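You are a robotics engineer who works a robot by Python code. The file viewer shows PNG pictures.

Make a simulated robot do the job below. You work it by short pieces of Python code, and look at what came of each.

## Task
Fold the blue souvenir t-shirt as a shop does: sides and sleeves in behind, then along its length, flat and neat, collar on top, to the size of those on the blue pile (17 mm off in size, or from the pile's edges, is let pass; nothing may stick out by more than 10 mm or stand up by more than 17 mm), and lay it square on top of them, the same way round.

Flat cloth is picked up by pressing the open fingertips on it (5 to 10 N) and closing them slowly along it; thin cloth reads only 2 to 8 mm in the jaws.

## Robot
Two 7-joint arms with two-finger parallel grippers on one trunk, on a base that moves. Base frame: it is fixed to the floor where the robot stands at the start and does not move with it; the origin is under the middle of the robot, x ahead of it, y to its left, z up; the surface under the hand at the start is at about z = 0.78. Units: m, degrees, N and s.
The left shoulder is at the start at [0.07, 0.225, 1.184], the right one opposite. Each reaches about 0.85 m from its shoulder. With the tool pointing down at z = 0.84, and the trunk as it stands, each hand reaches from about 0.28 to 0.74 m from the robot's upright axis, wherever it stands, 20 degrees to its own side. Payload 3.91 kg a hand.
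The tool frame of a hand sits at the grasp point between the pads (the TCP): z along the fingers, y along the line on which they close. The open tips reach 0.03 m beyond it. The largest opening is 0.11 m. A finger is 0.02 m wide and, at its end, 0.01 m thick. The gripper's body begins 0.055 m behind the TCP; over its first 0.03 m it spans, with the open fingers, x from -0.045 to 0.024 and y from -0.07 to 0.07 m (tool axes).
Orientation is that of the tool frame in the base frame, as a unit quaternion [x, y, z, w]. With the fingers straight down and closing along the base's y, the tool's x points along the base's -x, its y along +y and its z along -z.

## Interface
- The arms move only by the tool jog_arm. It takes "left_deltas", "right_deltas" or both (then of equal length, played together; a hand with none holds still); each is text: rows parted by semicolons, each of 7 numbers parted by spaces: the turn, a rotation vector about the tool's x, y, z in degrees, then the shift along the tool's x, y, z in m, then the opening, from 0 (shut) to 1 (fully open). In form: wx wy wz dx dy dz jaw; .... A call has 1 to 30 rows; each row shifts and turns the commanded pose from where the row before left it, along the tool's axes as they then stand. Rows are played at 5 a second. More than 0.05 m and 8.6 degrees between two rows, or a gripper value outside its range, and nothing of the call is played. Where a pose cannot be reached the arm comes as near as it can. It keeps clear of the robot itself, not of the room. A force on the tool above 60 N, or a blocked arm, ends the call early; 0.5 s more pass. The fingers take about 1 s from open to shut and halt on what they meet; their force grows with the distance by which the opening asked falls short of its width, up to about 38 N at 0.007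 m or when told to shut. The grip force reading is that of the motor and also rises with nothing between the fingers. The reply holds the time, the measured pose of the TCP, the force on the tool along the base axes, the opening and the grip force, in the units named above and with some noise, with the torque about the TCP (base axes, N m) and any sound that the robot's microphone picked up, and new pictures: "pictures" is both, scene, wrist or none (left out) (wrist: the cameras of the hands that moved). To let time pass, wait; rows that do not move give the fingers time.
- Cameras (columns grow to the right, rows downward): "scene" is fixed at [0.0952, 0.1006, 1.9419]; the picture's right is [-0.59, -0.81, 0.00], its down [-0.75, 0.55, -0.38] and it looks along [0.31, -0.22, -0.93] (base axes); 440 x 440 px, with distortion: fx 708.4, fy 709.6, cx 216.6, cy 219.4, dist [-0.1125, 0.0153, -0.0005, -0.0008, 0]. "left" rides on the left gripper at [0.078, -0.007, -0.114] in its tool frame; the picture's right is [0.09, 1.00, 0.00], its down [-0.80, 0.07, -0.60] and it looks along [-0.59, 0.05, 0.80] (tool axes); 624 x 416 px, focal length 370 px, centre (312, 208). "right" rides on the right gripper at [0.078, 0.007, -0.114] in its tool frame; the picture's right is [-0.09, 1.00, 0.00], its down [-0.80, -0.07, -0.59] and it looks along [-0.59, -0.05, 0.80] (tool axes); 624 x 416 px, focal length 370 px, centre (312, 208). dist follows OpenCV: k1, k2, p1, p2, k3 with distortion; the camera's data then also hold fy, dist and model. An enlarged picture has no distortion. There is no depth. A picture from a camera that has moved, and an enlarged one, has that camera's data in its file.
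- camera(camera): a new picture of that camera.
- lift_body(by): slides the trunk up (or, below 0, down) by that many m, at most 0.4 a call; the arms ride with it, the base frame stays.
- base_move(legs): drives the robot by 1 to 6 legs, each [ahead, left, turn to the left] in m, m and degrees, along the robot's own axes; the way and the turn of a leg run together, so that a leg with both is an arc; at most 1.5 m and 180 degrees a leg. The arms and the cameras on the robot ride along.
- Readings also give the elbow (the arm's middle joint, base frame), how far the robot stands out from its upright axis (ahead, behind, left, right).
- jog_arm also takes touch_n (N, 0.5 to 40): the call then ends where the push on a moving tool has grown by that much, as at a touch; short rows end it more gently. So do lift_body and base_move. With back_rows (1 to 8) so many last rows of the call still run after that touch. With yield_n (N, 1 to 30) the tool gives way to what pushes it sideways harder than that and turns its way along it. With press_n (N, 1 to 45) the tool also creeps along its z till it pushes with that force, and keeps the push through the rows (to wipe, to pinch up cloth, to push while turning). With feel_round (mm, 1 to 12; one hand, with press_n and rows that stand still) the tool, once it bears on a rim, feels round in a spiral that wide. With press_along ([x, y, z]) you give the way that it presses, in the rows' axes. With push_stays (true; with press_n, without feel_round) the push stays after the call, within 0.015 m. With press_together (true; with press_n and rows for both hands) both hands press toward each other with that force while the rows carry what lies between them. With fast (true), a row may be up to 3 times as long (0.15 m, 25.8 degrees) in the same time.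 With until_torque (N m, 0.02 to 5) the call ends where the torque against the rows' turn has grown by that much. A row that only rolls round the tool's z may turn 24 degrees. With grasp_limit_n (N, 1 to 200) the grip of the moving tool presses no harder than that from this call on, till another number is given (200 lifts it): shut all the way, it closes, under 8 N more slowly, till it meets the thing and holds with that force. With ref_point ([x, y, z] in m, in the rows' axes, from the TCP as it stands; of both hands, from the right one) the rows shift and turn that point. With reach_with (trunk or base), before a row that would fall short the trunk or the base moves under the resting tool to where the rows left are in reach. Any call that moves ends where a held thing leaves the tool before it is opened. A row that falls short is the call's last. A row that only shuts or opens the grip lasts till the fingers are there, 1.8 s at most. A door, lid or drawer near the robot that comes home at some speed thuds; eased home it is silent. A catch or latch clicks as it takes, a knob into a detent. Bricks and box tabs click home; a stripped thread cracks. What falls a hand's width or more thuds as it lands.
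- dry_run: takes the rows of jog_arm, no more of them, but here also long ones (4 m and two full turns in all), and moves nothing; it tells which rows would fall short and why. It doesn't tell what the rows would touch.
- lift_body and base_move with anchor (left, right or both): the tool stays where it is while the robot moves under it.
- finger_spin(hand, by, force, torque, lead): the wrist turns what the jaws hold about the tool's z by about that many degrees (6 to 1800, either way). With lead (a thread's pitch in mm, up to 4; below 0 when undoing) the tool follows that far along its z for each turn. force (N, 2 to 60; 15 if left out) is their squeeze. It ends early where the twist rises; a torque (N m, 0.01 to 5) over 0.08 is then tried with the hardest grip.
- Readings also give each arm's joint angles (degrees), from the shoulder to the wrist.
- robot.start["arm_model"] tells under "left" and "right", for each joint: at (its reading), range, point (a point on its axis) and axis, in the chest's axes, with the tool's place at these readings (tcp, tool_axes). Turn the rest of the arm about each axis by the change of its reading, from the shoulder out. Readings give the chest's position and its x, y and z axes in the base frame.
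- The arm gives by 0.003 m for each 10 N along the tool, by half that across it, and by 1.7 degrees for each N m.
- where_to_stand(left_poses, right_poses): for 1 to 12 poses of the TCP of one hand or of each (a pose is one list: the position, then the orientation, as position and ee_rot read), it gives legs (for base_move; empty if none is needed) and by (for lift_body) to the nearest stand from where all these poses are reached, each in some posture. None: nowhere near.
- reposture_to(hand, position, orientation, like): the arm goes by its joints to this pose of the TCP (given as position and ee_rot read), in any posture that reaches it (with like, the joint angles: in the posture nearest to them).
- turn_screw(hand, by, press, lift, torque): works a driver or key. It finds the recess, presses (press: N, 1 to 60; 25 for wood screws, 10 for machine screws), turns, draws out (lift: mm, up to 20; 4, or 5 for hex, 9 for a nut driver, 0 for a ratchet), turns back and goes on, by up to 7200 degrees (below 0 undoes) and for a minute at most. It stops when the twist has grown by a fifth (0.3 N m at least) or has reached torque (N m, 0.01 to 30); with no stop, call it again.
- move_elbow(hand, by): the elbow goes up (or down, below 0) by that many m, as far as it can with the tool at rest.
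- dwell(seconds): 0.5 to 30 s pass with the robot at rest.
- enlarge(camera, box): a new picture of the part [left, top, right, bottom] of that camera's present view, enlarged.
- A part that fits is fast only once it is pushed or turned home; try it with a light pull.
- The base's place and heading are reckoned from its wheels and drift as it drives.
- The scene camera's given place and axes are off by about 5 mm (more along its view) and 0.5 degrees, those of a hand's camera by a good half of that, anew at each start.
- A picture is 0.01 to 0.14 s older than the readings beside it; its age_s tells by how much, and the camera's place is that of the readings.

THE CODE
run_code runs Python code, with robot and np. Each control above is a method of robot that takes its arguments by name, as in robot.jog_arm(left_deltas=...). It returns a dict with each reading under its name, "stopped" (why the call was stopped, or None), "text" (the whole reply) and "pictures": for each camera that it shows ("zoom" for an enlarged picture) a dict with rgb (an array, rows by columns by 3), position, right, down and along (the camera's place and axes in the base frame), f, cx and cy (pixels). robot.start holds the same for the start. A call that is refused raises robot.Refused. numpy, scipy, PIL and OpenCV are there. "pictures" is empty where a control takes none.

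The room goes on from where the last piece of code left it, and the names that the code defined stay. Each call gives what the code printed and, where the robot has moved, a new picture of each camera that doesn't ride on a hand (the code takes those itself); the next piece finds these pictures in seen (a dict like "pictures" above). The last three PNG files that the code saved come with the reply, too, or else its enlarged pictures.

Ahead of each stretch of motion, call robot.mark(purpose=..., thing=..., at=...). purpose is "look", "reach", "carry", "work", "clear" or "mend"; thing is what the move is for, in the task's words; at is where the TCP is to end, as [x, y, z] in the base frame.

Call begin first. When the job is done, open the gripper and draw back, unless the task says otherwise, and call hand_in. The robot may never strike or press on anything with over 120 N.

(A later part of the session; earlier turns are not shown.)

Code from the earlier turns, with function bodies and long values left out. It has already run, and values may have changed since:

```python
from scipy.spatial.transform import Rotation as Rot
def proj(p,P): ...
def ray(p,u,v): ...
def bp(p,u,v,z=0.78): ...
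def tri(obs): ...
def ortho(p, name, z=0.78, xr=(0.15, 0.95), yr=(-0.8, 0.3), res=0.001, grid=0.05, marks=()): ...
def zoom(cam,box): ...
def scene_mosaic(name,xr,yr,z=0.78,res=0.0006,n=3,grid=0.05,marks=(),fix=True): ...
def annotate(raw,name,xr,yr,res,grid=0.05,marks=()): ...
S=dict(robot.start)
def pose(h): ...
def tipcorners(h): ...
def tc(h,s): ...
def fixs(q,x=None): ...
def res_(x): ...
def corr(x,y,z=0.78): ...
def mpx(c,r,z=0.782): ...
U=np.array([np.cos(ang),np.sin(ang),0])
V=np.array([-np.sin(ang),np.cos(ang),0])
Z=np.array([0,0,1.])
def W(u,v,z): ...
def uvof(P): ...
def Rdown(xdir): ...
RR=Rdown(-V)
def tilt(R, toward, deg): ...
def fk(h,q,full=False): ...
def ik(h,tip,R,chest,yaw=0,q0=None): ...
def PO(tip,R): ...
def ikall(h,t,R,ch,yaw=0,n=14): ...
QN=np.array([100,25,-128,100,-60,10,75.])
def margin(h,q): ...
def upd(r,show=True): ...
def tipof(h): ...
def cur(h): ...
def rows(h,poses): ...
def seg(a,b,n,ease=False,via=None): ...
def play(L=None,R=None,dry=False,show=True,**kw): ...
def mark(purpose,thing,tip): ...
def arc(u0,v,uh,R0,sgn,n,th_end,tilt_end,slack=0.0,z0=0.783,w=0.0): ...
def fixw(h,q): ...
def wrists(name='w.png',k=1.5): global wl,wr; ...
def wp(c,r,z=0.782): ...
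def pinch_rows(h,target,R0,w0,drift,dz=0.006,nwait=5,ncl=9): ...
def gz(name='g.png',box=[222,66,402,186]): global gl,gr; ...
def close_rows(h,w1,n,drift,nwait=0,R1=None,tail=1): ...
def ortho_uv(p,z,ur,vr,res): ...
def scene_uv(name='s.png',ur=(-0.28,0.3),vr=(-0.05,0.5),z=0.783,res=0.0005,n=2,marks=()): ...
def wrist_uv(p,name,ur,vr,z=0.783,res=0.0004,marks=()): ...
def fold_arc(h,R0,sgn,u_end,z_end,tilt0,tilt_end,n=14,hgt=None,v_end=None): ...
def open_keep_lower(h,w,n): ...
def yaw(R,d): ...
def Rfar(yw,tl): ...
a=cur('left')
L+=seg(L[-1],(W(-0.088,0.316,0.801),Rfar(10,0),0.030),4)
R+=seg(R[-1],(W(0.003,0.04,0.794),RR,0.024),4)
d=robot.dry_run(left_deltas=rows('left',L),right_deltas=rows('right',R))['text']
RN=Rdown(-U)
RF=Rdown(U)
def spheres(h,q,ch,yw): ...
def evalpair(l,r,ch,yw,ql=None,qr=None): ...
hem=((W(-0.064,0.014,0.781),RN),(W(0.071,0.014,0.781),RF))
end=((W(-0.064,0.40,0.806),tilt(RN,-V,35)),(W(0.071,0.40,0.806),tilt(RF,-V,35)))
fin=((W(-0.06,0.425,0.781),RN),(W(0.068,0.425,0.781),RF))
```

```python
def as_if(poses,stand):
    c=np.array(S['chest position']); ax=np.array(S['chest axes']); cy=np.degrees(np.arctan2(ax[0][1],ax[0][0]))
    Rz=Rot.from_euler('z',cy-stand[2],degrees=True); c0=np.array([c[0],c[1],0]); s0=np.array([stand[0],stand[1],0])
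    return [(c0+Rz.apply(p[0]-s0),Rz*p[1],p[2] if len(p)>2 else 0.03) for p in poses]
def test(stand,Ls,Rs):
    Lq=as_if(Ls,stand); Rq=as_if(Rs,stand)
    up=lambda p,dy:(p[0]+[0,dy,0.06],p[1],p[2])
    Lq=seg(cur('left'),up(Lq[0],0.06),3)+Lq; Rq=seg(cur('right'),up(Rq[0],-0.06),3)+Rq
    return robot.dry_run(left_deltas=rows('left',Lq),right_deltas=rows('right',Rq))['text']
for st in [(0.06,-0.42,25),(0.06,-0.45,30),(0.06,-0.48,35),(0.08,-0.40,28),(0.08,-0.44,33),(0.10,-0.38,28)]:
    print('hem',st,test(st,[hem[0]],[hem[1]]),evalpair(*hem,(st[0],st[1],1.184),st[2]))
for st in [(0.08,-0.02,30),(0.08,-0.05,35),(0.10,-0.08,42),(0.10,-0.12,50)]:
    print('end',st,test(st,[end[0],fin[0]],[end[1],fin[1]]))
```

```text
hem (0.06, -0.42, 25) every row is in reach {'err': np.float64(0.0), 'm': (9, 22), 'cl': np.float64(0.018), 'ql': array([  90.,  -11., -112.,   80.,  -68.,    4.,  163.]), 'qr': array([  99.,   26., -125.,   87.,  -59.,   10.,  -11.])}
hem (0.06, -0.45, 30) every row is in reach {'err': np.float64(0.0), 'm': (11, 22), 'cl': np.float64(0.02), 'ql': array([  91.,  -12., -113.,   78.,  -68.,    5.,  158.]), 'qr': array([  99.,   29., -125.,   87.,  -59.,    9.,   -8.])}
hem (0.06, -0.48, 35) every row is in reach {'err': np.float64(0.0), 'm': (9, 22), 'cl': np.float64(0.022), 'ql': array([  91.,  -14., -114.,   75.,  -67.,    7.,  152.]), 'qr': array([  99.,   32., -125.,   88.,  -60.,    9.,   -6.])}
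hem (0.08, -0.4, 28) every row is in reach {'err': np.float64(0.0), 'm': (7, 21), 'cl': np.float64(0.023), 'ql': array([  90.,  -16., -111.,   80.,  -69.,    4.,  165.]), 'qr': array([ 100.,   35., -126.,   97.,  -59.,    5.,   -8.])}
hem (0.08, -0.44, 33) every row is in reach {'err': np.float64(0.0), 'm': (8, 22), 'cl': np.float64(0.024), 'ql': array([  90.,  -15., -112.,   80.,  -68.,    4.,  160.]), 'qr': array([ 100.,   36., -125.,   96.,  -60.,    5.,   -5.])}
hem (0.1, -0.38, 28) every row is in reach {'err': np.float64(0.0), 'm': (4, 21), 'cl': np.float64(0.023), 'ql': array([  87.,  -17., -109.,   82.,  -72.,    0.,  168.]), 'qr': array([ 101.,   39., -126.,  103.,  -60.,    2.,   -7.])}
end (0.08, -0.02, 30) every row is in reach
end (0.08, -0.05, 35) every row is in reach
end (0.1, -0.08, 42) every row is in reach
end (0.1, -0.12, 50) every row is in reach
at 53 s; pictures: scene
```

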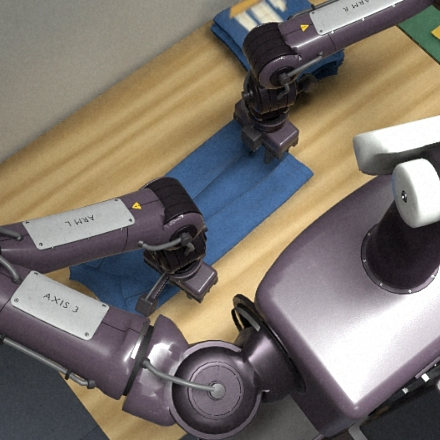

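```python
for sp in (0.07,0.10,0.12): print(sp,test((0.08,-0.40,28),[hem[0]],[(W(-0.064+sp,0.014,0.781),RF)]))
for st in [(0.08,-0.40,28),(0.10,-0.43,35)]:
  for ride in (0.24,0.28):
    for tl in (35,22):
        e=[(W(u,0.40-ride,0.806),tilt(R_,-V,tl)) for u,R_ in((-0.064,RN),(0.071,RF))]
        s_=[(W(u,0.455-ride,0.80),R_) for u,R_ in((-0.064,RN),(0.071,RF))]
        f=[(W(u,0.425-ride,0.781),tilt(R_,-V,8)) for u,R_ in((-0.06,RN),(0.068,RF))]
        print(st,ride,tl,test(st,[hem[0],e[0],s_[0],f[0]],[hem[1],e[1],s_[1],f[1]]))
```

```text
0.07 left hand would fall short: row 4 (row 4: the arm would meet the other arm; short by 0.012 m and 0.0 degrees; the last pose is in reach with the trunk moved by -0.35 m; with reach_with the robot looks for a place from which the rows are in reach)
right hand would fall short: row 4 (row 4: the arm would meet the other arm; short by 0.012 m and 0.0 degrees; another posture of the arm reaches the last pose; with reach_with the robot looks for a place from which the rows are in reach)
0.1 every row is in reach
0.12 every row is in reach
(0.08, -0.4, 28) 0.24 35 right hand would fall short: row 5, 6 (row 5: joint 3, 5 at its end (1 is at the shoulder); short by 0.033 m and 7.0 degrees; another posture of the arm reaches the last pose; with reach_with the robot looks for a place from which the rows are in reach)
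(0.08, -0.4, 28) 0.24 22 every row is in reach
(0.08, -0.4, 28) 0.28 35 right hand would fall short: row 5, 6 (row 5: joint 3, 5 at its end (1 is at the shoulder); short by 0.014 m and 4.0 degrees; another posture of the arm reaches the last pose; with reach_with the robot looks for a place from which the rows are in reach)
(0.08, -0.4, 28) 0.28 22 every row is in reach
(0.1, -0.43, 35) 0.24 35 left hand would fall short: row 6 (row 6: the arm would meet the other arm; short by 0.021 m and 19.0 degrees; another posture of the arm reaches the last pose; with reach_with the robot looks for a place from which the rows are in reach)
right hand would fall short: row 5, 6 (row 5: joint 3, 5 at its end (1 is at the shoulder); short by 0.025 m and 5.0 degrees; another posture of the arm reaches the last pose; with reach_with the robot looks for a place from which the rows are in reach)
(0.1, -0.43, 35) 0.24 22 every row is in reach
(0.1, -0.43, 35) 0.28 35 right hand would fall short: row 5 (row 5: joint 3, 5 at its end (1 is at the shoulder); short by 0.009 m and 3.0 degrees; another posture of the arm reaches the last pose; with reach_with the robot looks for a place from which the rows are in reach)
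(0.1, -0.43, 35) 0.28 22 every row is in reach
at 53 s; pictures: scene
```

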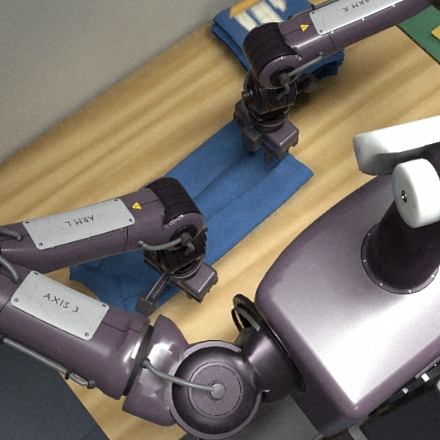

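```python
def leg_to(x,y,hd):
    x0,y0,h0=S['robot x, y, heading']; th=np.radians(hd-h0)
    d=Rot.from_euler('z',-h0,degrees=True).apply([x-x0,y-y0,0])[:2]
    if abs(th)>1e-3: d=np.linalg.solve(np.array([[np.sin(th),-(1-np.cos(th))],[1-np.cos(th),np.sin(th)]])/th,d)
    return [round(float(d[0]),4),round(float(d[1]),4),round(float(hd-h0),2)]
st=(0.08,-0.405,28)
Lh=as_if([(W(-0.064,0.014,0.875),RN,0.04)],st)[0]; Rh=as_if([(W(0.071,0.014,0.875),RF,0.04)],st)[0]
def rise_then(h,goal,n,dz=0.02):
    a=cur(h); first=(a[0]+[0,0,dz],a[1],a[2]); via=first[0].copy(); via[2]=goal[0][2]
    return [first]+seg(first,goal,n,True,[via*0.8+goal[0]*0.2])
L=rise_then('left',Lh,11); R=rise_then('right',Rh,11)
d=robot.dry_run(left_deltas=rows('left',L),right_deltas=rows('right',R))['text']; print(d,leg_to(*st))
if d.startswith('every'):
    mark('reach','hem of the blue t-shirt',W(0.004,0.014,0.782))
    r=play(L,R); wrists('w1.png')
    if r['stopped'] is None:
        r=upd(robot.base_move(legs=[leg_to(*st)])); print(S['robot x, y, heading']); wrists(); scene_uv(ur=(-0.15,0.2))
```

```text
every row is in reach [-0.0812, -0.2039, 27.8]
stopped: None  t 56.6
  left tip [ 0.4669 -0.329   0.8743] uv [-0.0476  0.0441] F [-1.8, 1.1, -0.3] w 0.0382 g 0.1 q [ 103.  -12. -104.   89.  -73.   13.  170.]
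  right tip [ 0.5938 -0.3791  0.8748] uv [ 0.0726 -0.0203] F [-0.1, -0.1, 0.8] w 0.0382 g 0.1 q [ 111.   38. -121.  103.  -69.   12.   -6.]
stopped: None  t 58.9
  left tip [ 0.4638 -0.3634  0.8745] uv [-0.0547  0.0103] F [-1.1, -0.5, 0.6] w 0.0382 g 0.1 q [ 104.  -12. -104.   89.  -73.   13.  170.]
  right tip [ 0.5995 -0.3477  0.8749] uv [0.0819 0.0102] F [1.3, 1.1, -0.1] w 0.0382 g 0.1 q [ 111.   38. -121.  103.  -69.   12.   -6.]
[0.0836, -0.4092, 28.2]
at 59 s; pictures: scene, w1.png, w.png, s.png
```

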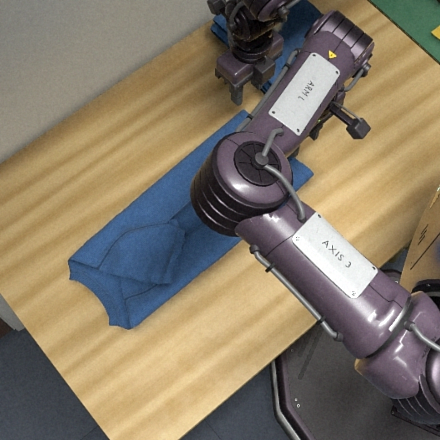

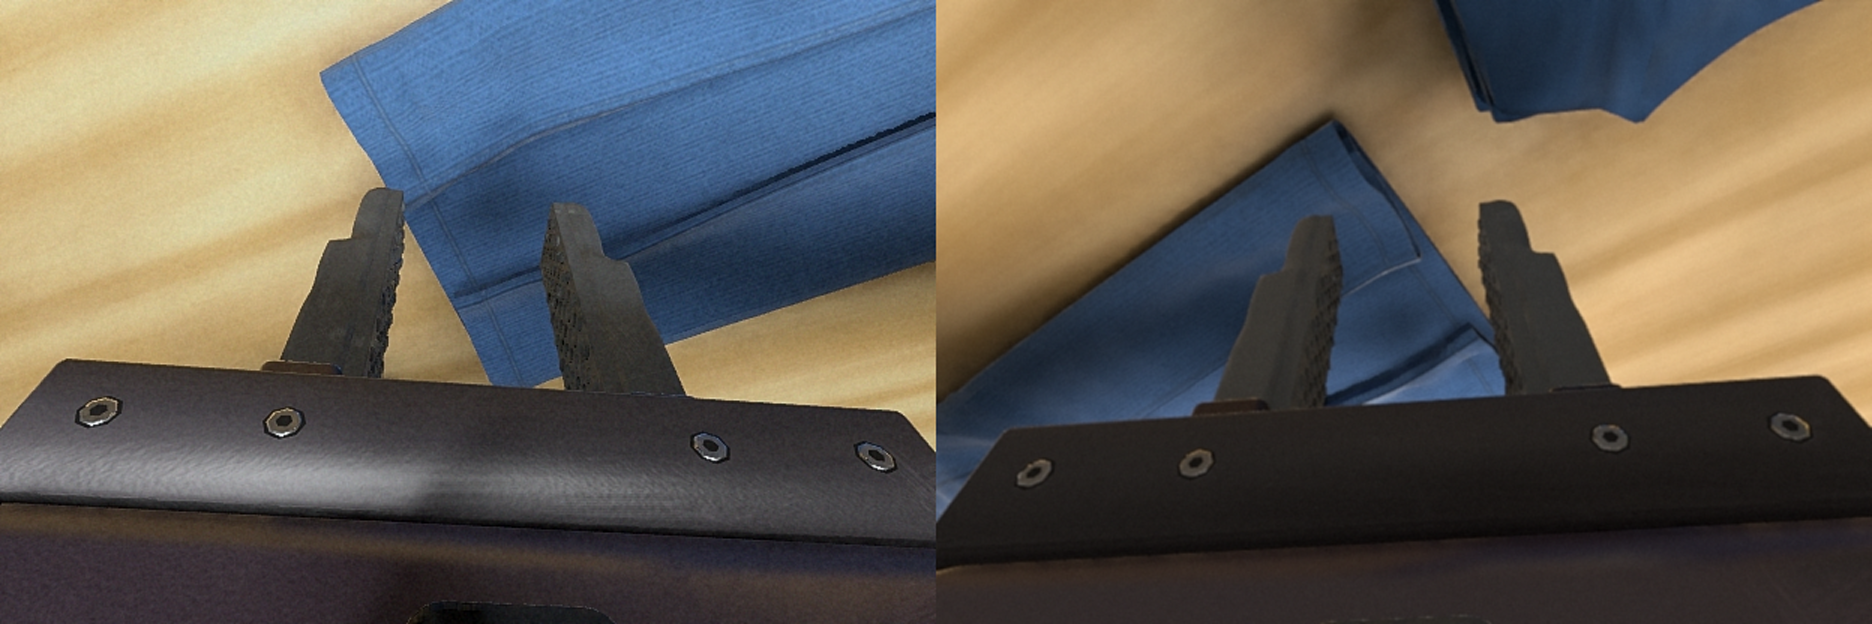

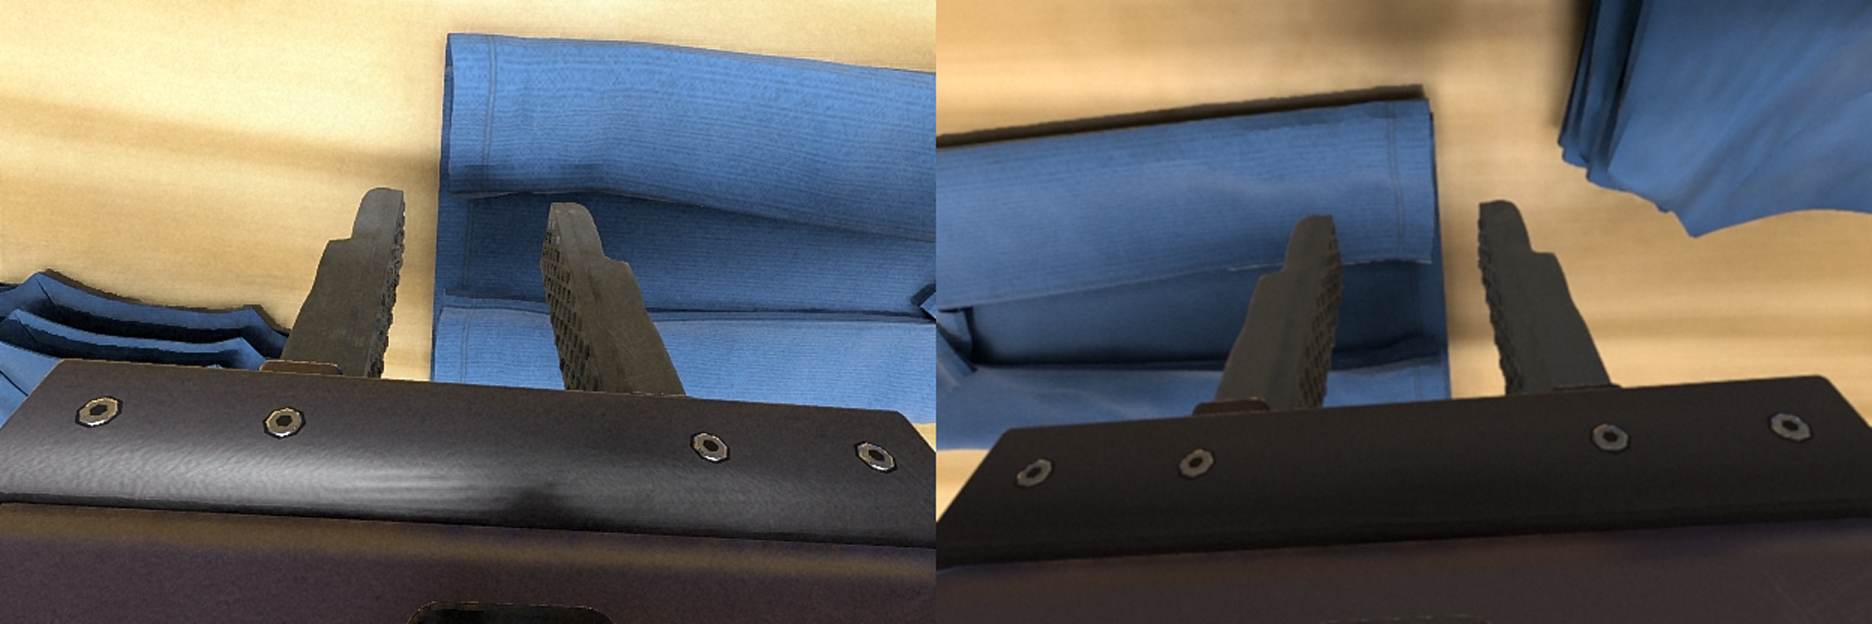

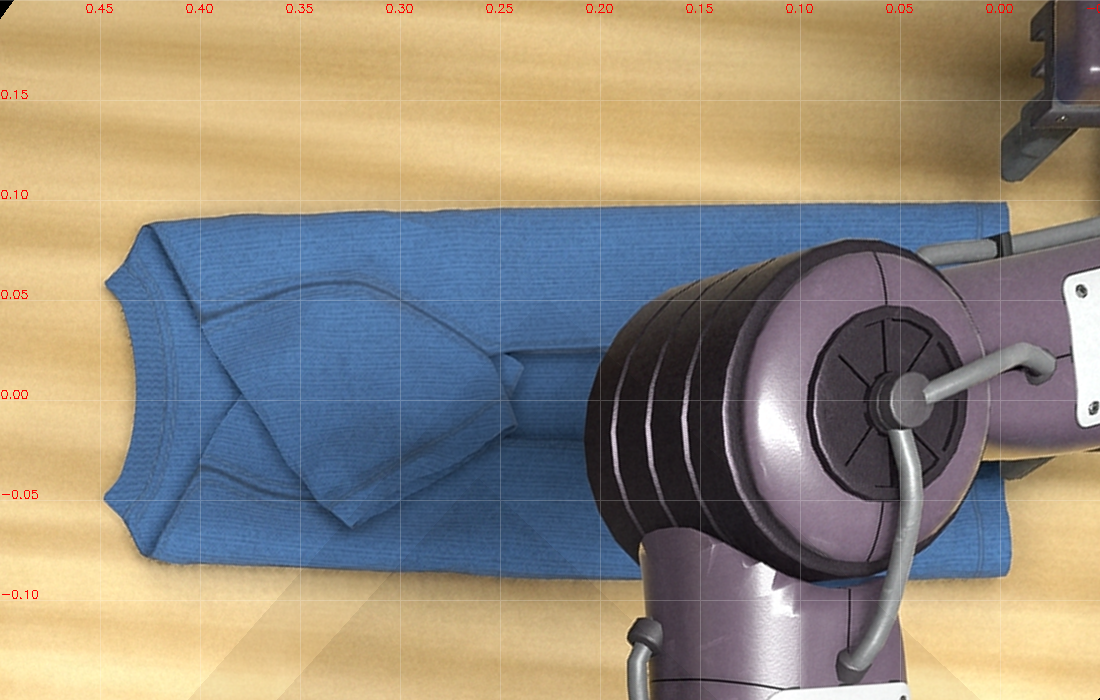

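```python
for c,z in [((449,34),0.788),((440,200),0.782),((433,380),0.782),((1429,99),0.788),((1441,260),0.782),((1450,398),0.782),((930,72),0.786),((940,148),0.788)]: print(c,uvof(wp(*c,z)))
```

```text
(449, 34) [-9.10e-02  6.00e-04  7.88e-01]
(440, 200) [-0.0197  0.0009  0.782 ]
(433, 380) [0.0947 0.0031 0.782 ]
(1429, 99) [0.097  0.0021 0.788 ]
(1441, 260) [0.0175 0.001  0.782 ]
(1450, 398) [-7.95e-02  4.00e-04  7.82e-01]
(930, 72) [-0.093   0.1929  0.786 ]
(940, 148) [0.095  0.2111 0.788 ]
at 59 s; pictures: none, as the robot has not moved
```

```python
Lg=(W(-0.064,0.017,0.7822),tilt(RN,V,4.5),0.0382); Rg=(W(0.070,0.017,0.7822),tilt(RF,V,4.5),0.0382)
L=seg(cur('left'),Lg,8,True,[Lg[0]+[0,0,0.025]]); R=seg(cur('right'),Rg,8,True,[Rg[0]+[0,0,0.025]])
d=robot.dry_run(left_deltas=rows('left',L+[(Lg[0]+0.017*V,tilt(RN,V,9),0)]),right_deltas=rows('right',R+[(Rg[0]+0.017*V,tilt(RF,V,9),0)]))['text']; print(d)
if d.startswith('every'):
    mark('reach','hem of the blue t-shirt',W(0.003,0.017,0.782))
    play(L,R); wrists('w1.png')
    mark('work','pinch the hem of the blue t-shirt',W(0.003,0.033,0.782))
    r=play(close_rows('left',0.020,5,0.010*V,4,tilt(RN,V,7),tail=0),close_rows('right',0.020,5,0.010*V,4,tilt(RF,V,7),tail=0),press_n=9)
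    wrists(); gz()
```

```text
every row is in reach
stopped: None  t 61.0
  left tip [ 0.4538 -0.3573  0.7838] uv [-0.0639  0.0174] F [-1.6, 0.3, 6.5] w 0.0382 g 0.1 q [  93.  -18. -114.   83.  -70.    4.  170.]
  right tip [ 0.5871 -0.3418  0.7827] uv [0.0703 0.0175] F [0.5, -0.8, 2.8] w 0.0384 g 0.4 q [  99.   39. -123.  101.  -57.    2.   -8.]
stopped: None  t 63.2
  left tip [ 0.4528 -0.3505  0.7835] uv [-0.0641  0.0243] F [-2.1, -4.0, 7.7] w 0.0191 g 1.3 q [  93.  -19. -114.   82.  -72.    5.  169.]
  right tip [ 0.5859 -0.3341  0.7824] uv [0.07   0.0253] F [0.4, -3.6, 8.5] w 0.0191 g 0.4 q [  98.   40. -123.  101.  -56.    2.   -9.]
at 63 s; pictures: scene, w1.png, w.png, g.png
```

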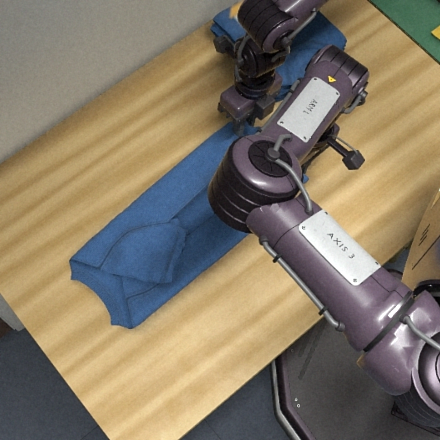

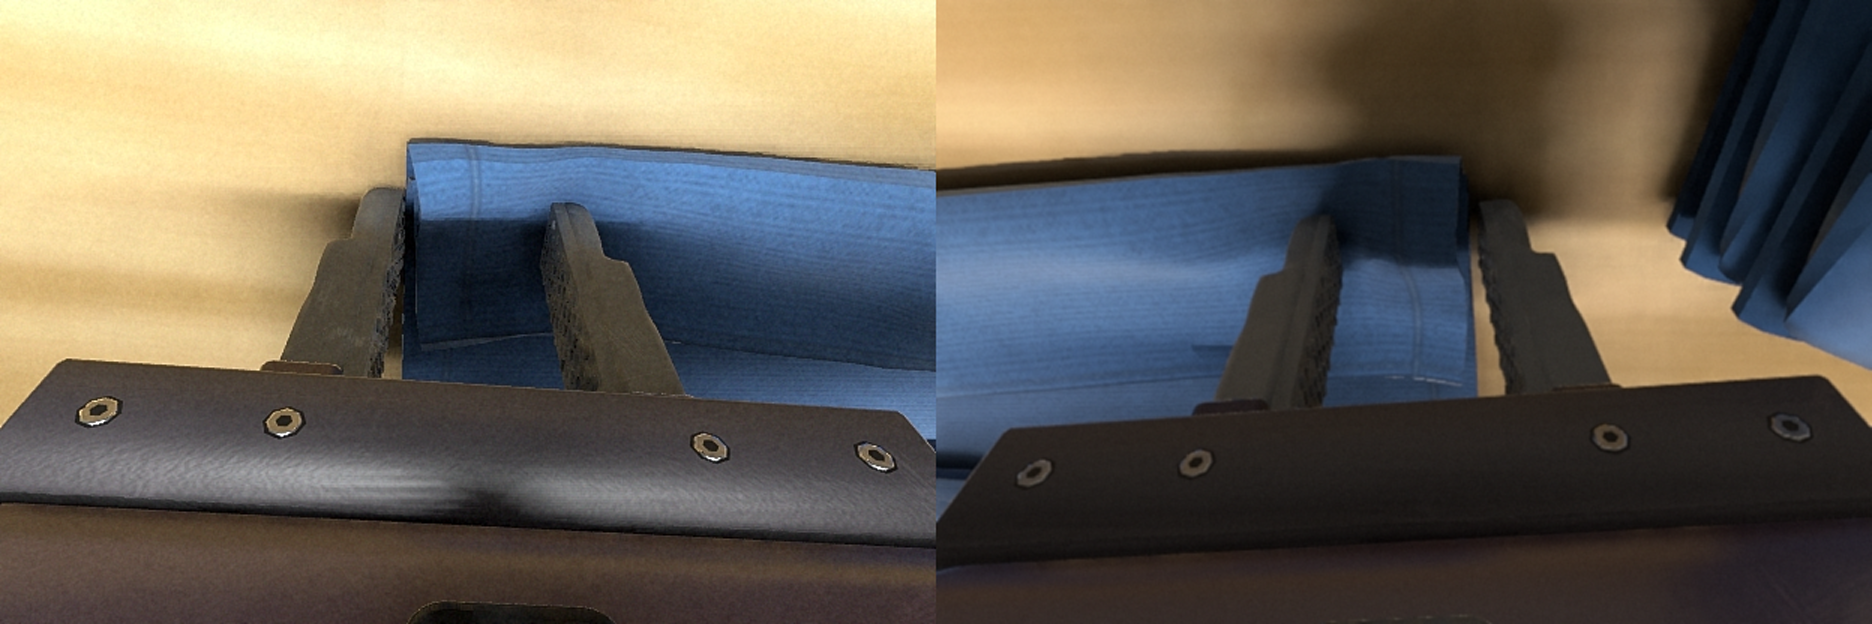

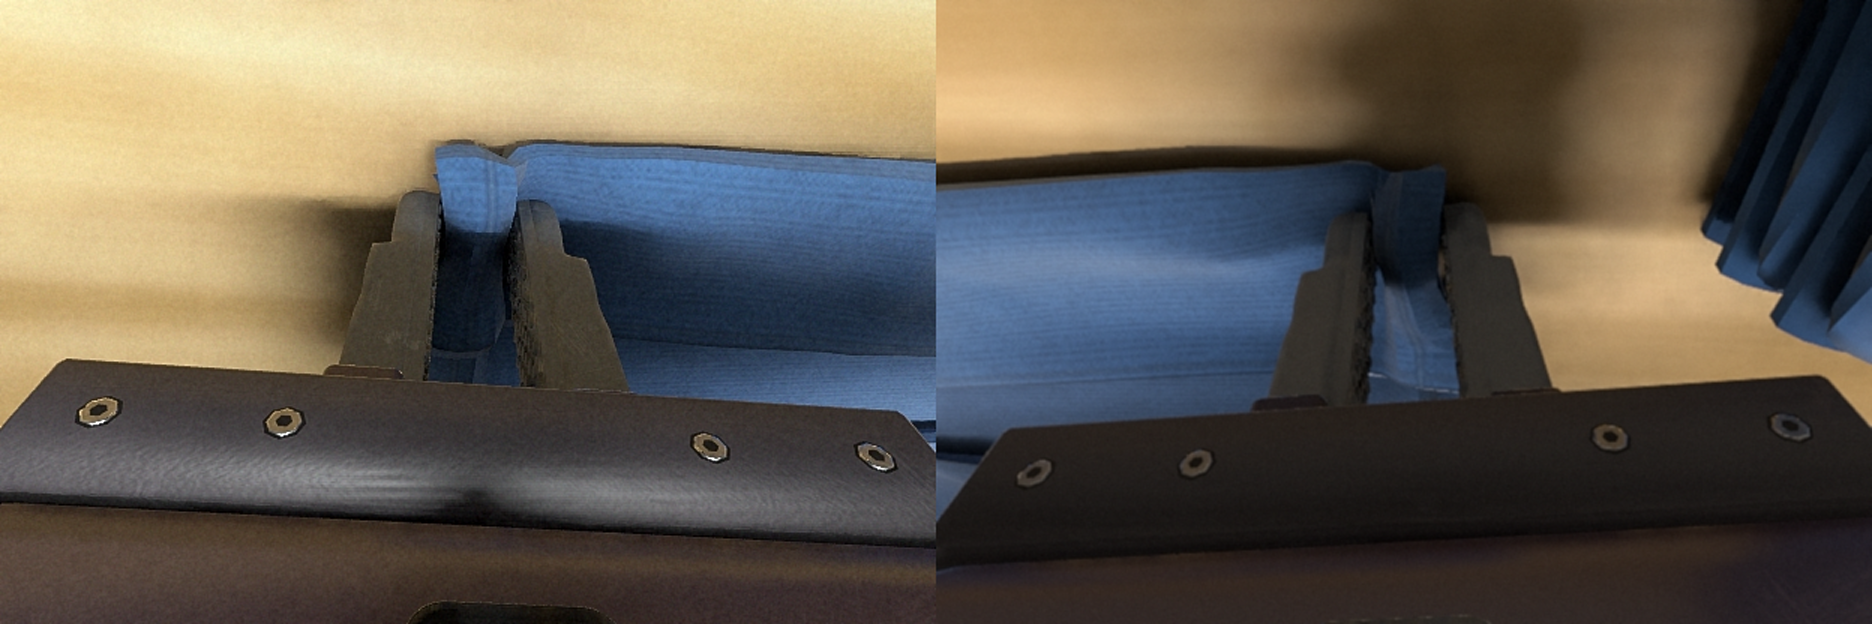

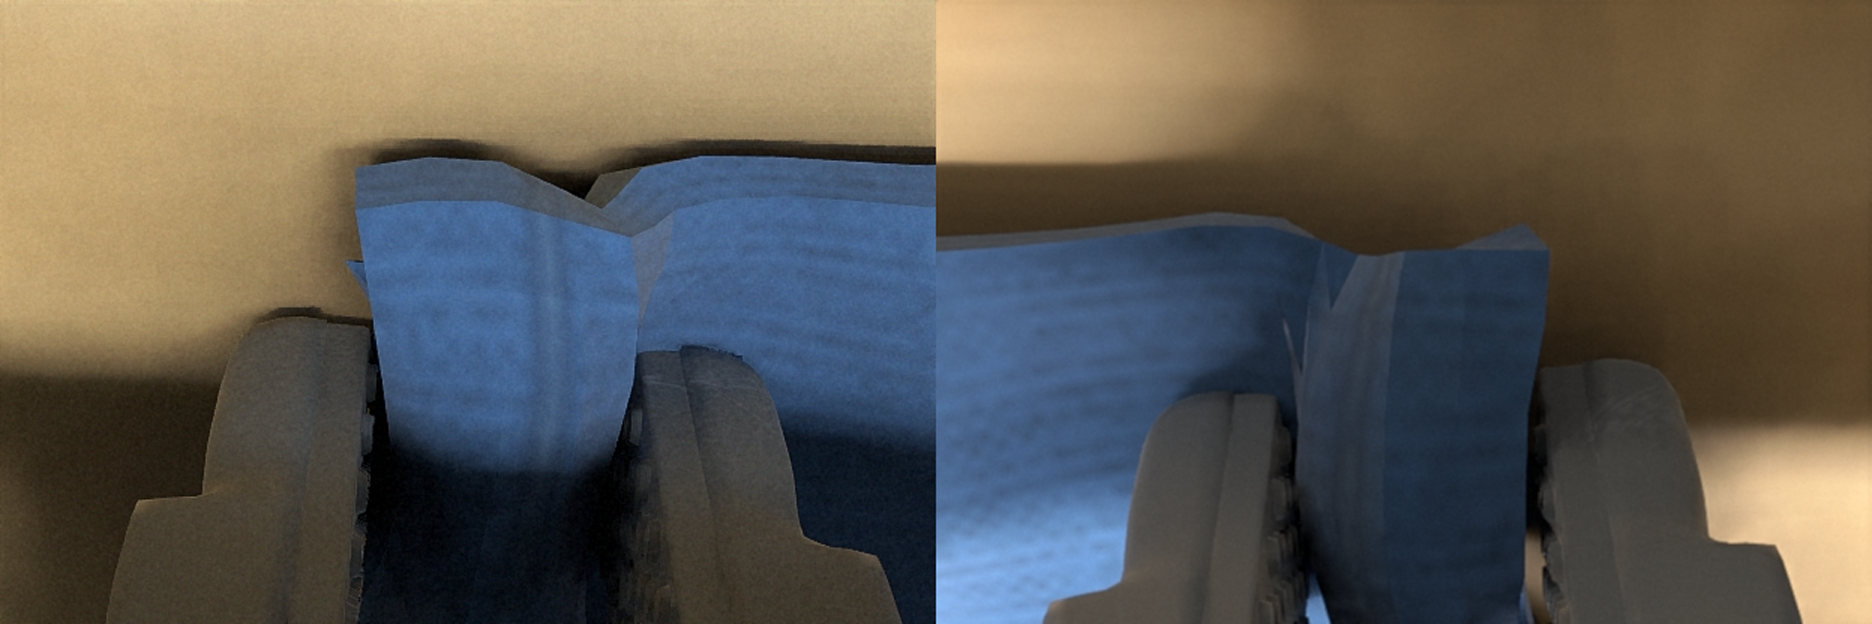

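```python
r=play(close_rows('left',0.0,4,0.0065*V,0,tilt(RN,V,9),tail=3),close_rows('right',0.0,4,0.006*V,0,tilt(RF,V,9),tail=3),press_n=8,grasp_limit_n=16)
gz('g1.png')
def pair(v,z,tl,w=0.0,ul=-0.064,ur=0.070): return (W(ul,v,z),tilt(RN,V,tl),w),(W(ur,v,z),tilt(RF,V,tl),w)
if min(S['left_gripper_width'],S['right_gripper_width'])>0.002:
    v0=(uvof(tipof('left'))[1]+uvof(tipof('right'))[1])/2
    P=[pair(v0+0.18*(1-np.cos(th))+0.012*th/0.70,0.783+0.18*np.sin(th),9-10*th/0.70) for th in np.linspace(0,0.70,8)[1:]]
    L=[p[0] for p in P]; R=[p[1] for p in P]
    d=robot.dry_run(left_deltas=rows('left',L),right_deltas=rows('right',R))['text']; print(d)
    if d.startswith('every'):
        mark('work','fold the blue t-shirt along its length',W(0.003,0.40,0.806))
        play(L,R); wrists(); scene_uv(ur=(-0.15,0.2))
```

```text
stopped: None  t 65.3
  left tip [ 0.4519 -0.3432  0.7831] uv [-0.0641  0.0317] F [-1.3, -2.9, 7.5] w 0.0058 g 16.9 q [  94.  -20. -115.   81.  -74.    5.  170.]
  right tip [ 0.5849 -0.327   0.7832] uv [0.0698 0.0325] F [0.7, -0.9, 7.4] w 0.0056 g 17.3 q [  98.   41. -122.  101.  -54.    2.   -9.]
every row is in reach
stopped: None  t 67.3
  left tip [ 0.4466 -0.2883  0.8976] uv [-0.0632  0.0869] F [-0.5, 1.1, -0.5] w 0.0056 g 16.5 q [ 107.    2. -104.  102.  -72.   14.  168.]
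  right tip [ 0.5788 -0.2735  0.8963] uv [0.0699 0.0863] F [0.2, 0.6, -0.4] w 0.0056 g 16.8 q [ 111.   25. -117.   95.  -72.   17.   -0.]
at 67 s; pictures: scene, g1.png, w.png, s.png
```

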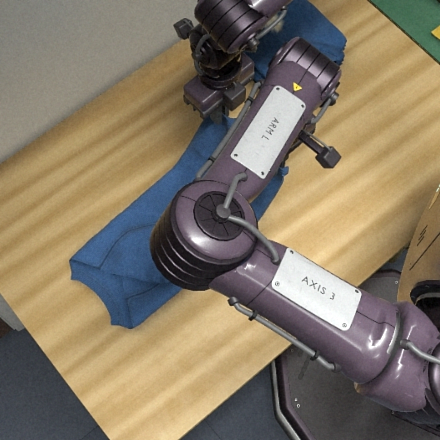

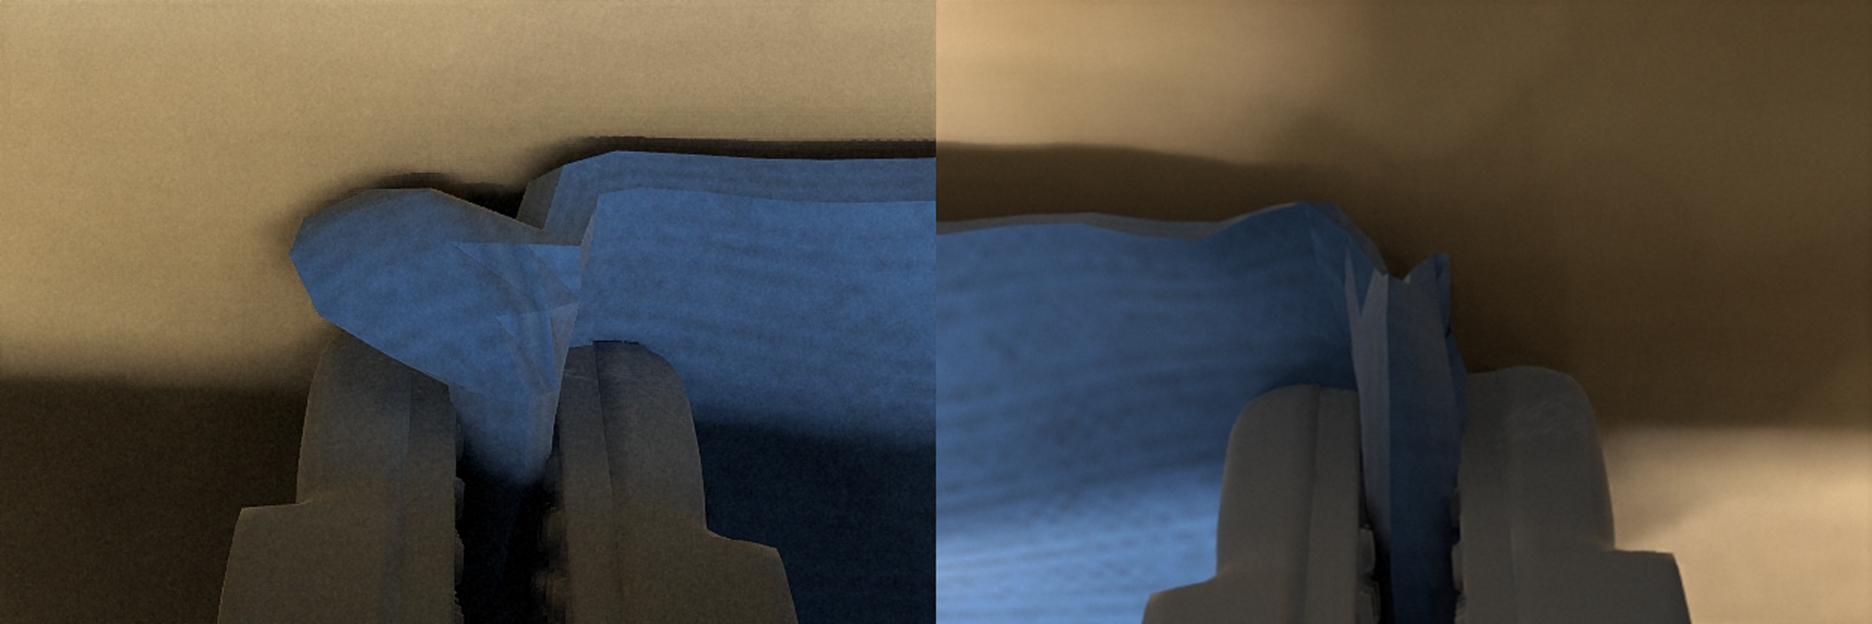

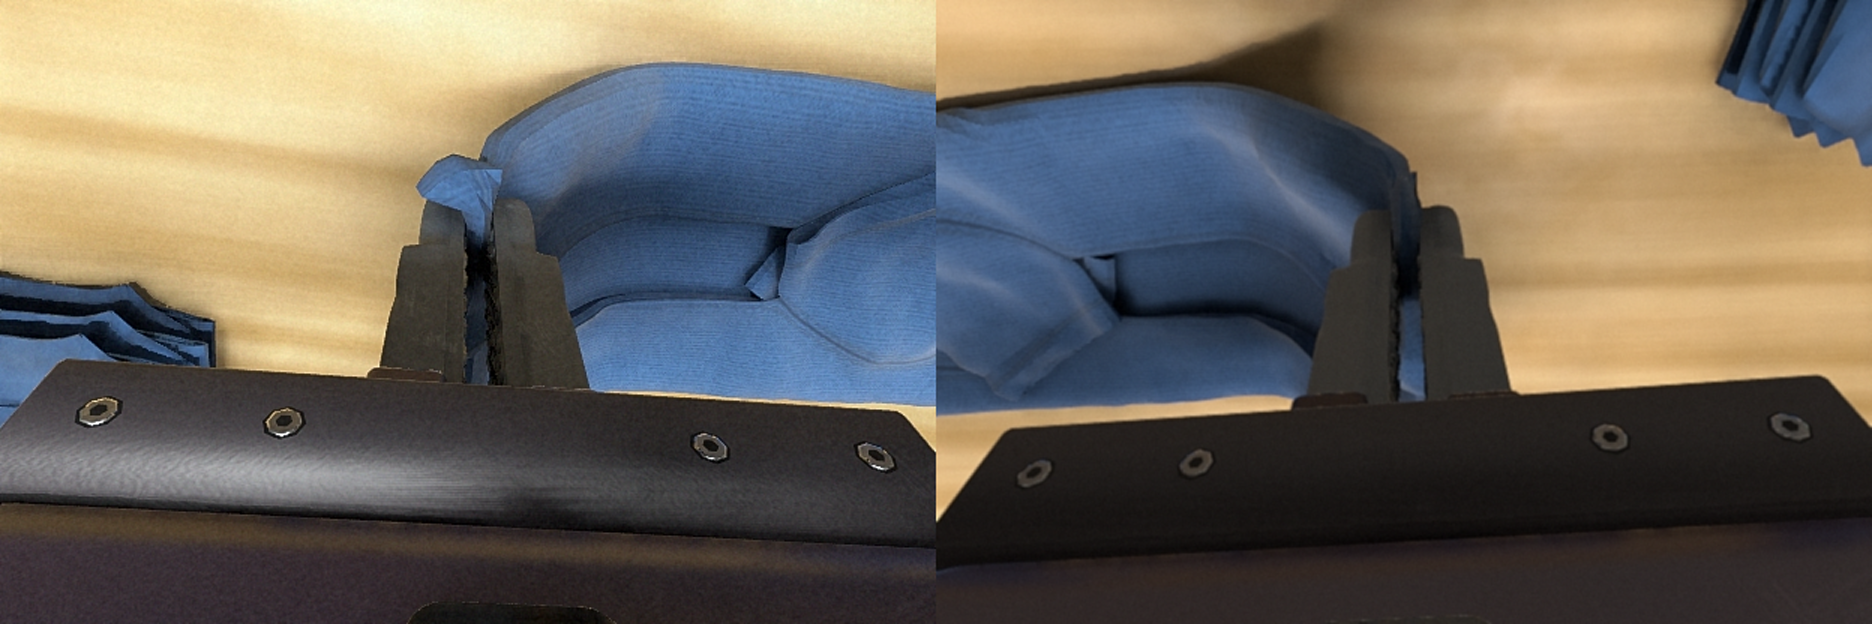

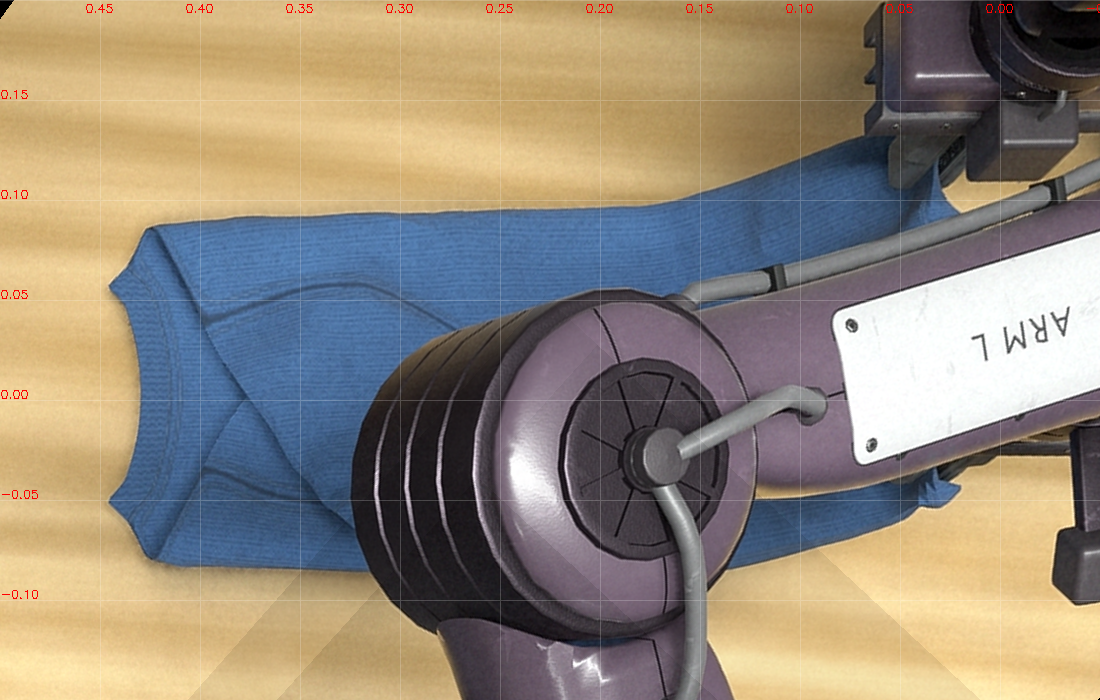

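```python
x0,y0,h0=S['robot x, y, heading']; g=np.array([x0,y0,0])+0.25*V
r=upd(robot.base_move(legs=[leg_to(g[0],g[1],h0)])); print(S['robot x, y, heading']); wrists(); scene_uv(ur=(-0.15,0.2))
def pair(v,z,tl,w=0.0,ul=-0.064,ur=0.070): return (W(ul,v,z),tilt(RN,V,tl),w),(W(ur,v,z),tilt(RF,V,tl),w)
for tl in (-32,-28,-24,-20):
    e=pair(0.395,0.812,tl); print(tl,robot.dry_run(left_deltas=rows('left',seg(cur('left'),e[0],7)),right_deltas=rows('right',seg(cur('right'),e[1],7)))['text'])
```

```text
stopped: None  t 69.8
  left tip [ 0.4163 -0.038   0.8974] uv [-0.0645  0.339 ] F [-1.1, 0.6, 0.5] w 0.0057 g 16.3 q [ 107.    2. -105.  102.  -72.   14.  168.]
  right tip [ 0.5483 -0.0232  0.8961] uv [0.0684 0.3385] F [-0.2, -0.1, -0.5] w 0.0056 g 17.1 q [ 111.   25. -117.   95.  -72.   17.   -0.]
[0.0552, -0.1576, 28.1]
-32 right hand would fall short: row 7 (row 7: joint 2, 3, 5 at its end (1 is at the shoulder); short by 0.014 m and 4.0 degrees; no clear posture reaches the last pose from here; it does with the base 0.0 m ahead and 0.2 to the left; it does with the tool turned by [30.0, 3.0, 0.0] degrees about the base axes; with reach_with the robot looks for a place from which the rows are in reach)
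-28 left hand would fall short: row 7 (row 7: the arm would meet the other arm; short by 0.008 m and 2.0 degrees; another posture of the arm reaches the last pose; with reach_with the robot looks for a place from which the rows are in reach)
right hand would fall short: row 7 (row 7: joint 5 at its end (1 is at the shoulder); short by 0.008 m and 2.0 degrees; no clear posture reaches the last pose from here; it does with the base 0.0 m ahead and 0.1 to the left; it does with the tool turned by [15.0, 2.0, 0.0] degrees about the base axes; with reach_with the robot looks for a place from which the rows are in reach)
-24 every row is in reach
-20 every row is in reach
at 70 s; pictures: scene, w.png, s.png
```

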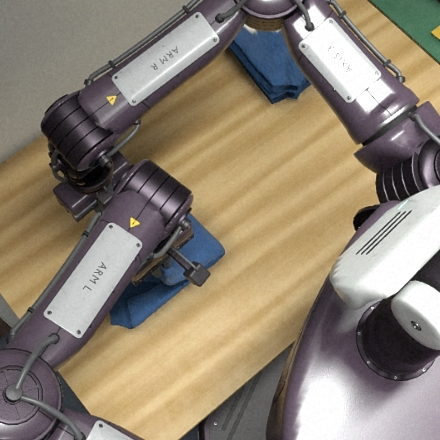

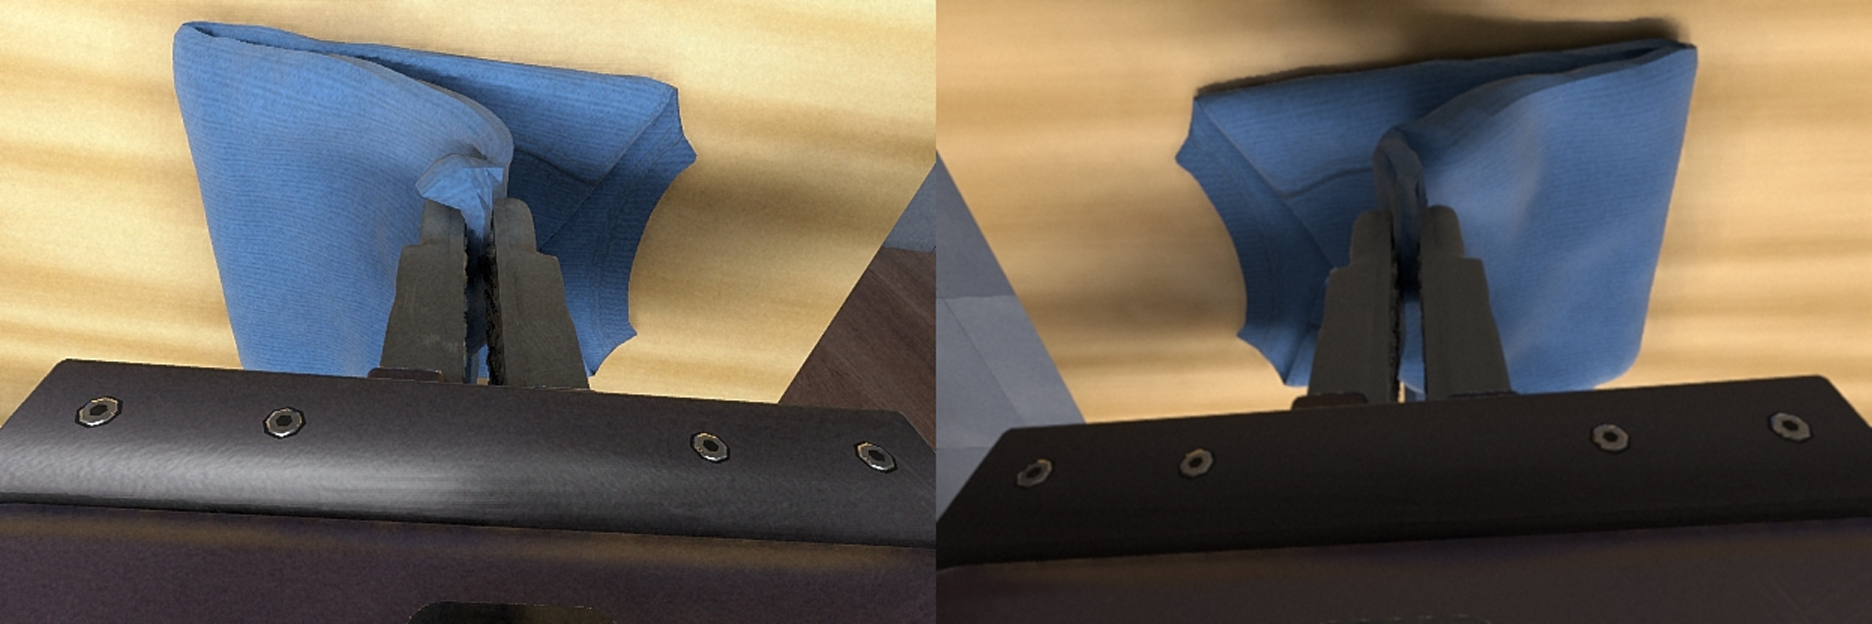

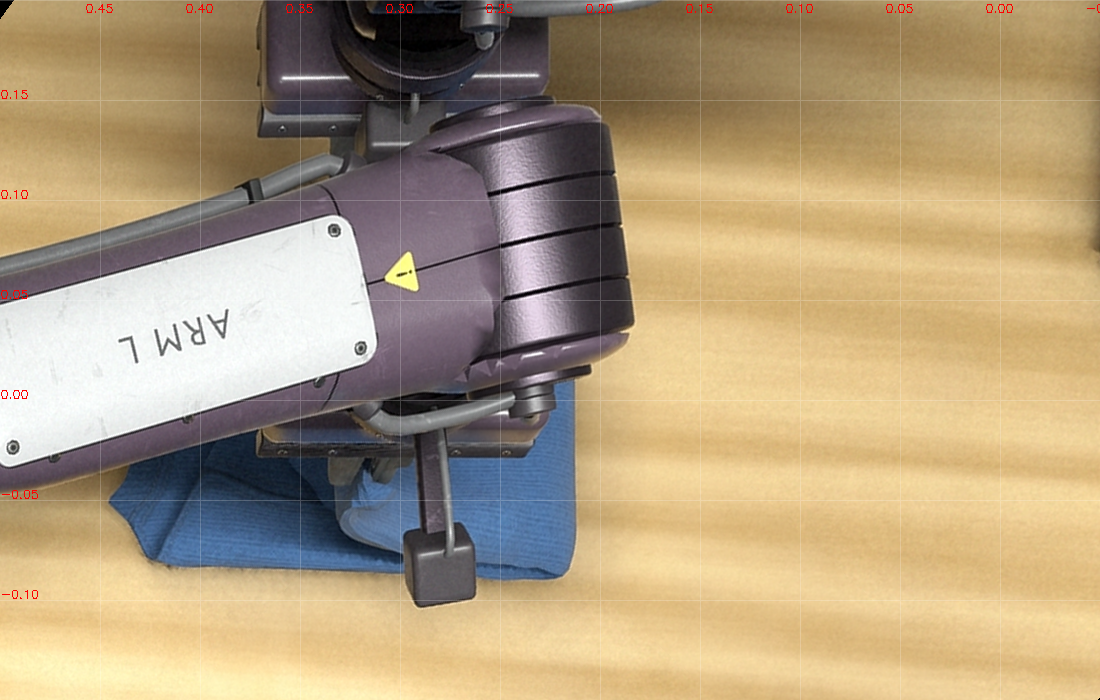

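```python
def t2(a,b): 
    X,e=tri([(wl,a[0]/1.5,a[1]/1.5),(wr,(b[0]-936)/1.5,b[1]/1.5)]); return uvof(X),e
print('colN',t2((696,157),(1238,335)),uvof(wp(696,157)),uvof(wp(1238,335)))
print('colF',t2((637,335),(1175,158)),uvof(wp(637,335)),uvof(wp(1175,158)))
print('shN',t2((677,88),(1285,383)),'shF',t2((594,373),(1196,96)))
for c in [(174,60),(200,200),(240,366),(1697,50),(1670,200),(1640,350)]: print(c,uvof(wp(*c,0.792)))
for c in [(420,45),(640,75),(1300,78),(1500,57)]: print(c,uvof(wp(*c,0.786)))
```

```text
colN (array([-0.052 ,  0.4494,  0.7804]), [array([-1.4, -0.3]), array([-1.1,  0.4])]) [-0.0524  0.4498  0.782 ] [-0.0505  0.4476  0.782 ]
colF (array([0.0583, 0.4501, 0.7814]), [array([-0.5, -0.2]), array([-0.7,  0.1])]) [0.058  0.4503 0.782 ] [0.0586 0.4493 0.782 ]
shN (array([-0.0847,  0.4266,  0.7901]), [array([-1.9, -0.3]), array([-1.3,  0.4])]) shF (array([0.0867, 0.4294, 0.7864]), [array([-0.2, -0.1]), array([-0.4,  0. ])])
(174, 60) [-0.0778  0.2119  0.792 ]
(200, 200) [-0.0132  0.21    0.792 ]
(240, 366) [0.0962 0.2123 0.792 ]
(1697, 50) [0.0884 0.2156 0.792 ]
(1670, 200) [0.0204 0.2129 0.792 ]
(1640, 350) [-0.0765  0.2109  0.792 ]
(420, 45) [-0.0914  0.3153  0.786 ]
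(640, 75) [-0.0876  0.4117  0.786 ]
(1300, 78) [0.0901 0.3825 0.786 ]
(1500, 57) [0.0913 0.2963 0.786 ]
at 70 s; pictures: none, as the robot has not moved
```

```python
e=pair(0.397,0.808,-24,ul=-0.0645,ur=0.069)
L=seg(cur('left'),e[0],7,True,[e[0][0]-0.012*V+0.05*Z]); R=seg(cur('right'),e[1],7,True,[e[1][0]-0.012*V+0.05*Z])
d=robot.dry_run(left_deltas=rows('left',L),right_deltas=rows('right',R))['text']; print(d)
def fold_meas():
    for q in (wl,wr):
        im,ok=ortho_uv(q,0.792,(-0.1,0.1),(0.15,0.30),0.0005); m=(im[...,2].astype(int)>im[...,0].astype(int)+10)&ok
        print([ (round(0.1-r*0.0005,3), round(0.30-np.where(m[r])[0].max()*0.0005,4)) for r in range(40,400,80) if m[r].any()])
if d.startswith('every'):
    play(L,R); wrists(); scene_uv(ur=(-0.15,0.2),vr=(0.15,0.55),res=0.0004); fold_meas()
```

```text
every row is in reach
stopped: None  t 72.9
  left tip [0.4098 0.019  0.8085] uv [-0.0644  0.3963] F [-0.2, 0.3, -1.7] w 0.0054 g 15.6 q [ 100.   25. -123.  106.  -39.   14.  150.]
  right tip [0.5424 0.0347 0.8082] uv [0.0692 0.3967] F [0.4, 1.9, -0.4] w 0.0056 g 16.4 q [  96.  -18. -138.   48.  -82.   34.  -10.]
[(0.08, np.float64(0.2)), (0.04, np.float64(0.1985)), (0.0, np.float64(0.1975)), (-0.04, np.float64(0.1945)), (-0.08, np.float64(0.1995))]
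[(0.08, np.float64(0.2085)), (0.04, np.float64(0.203)), (0.0, np.float64(0.202)), (-0.04, np.float64(0.201)), (-0.08, np.float64(0.1985))]
at 73 s; pictures: scene, w.png, s.png
```

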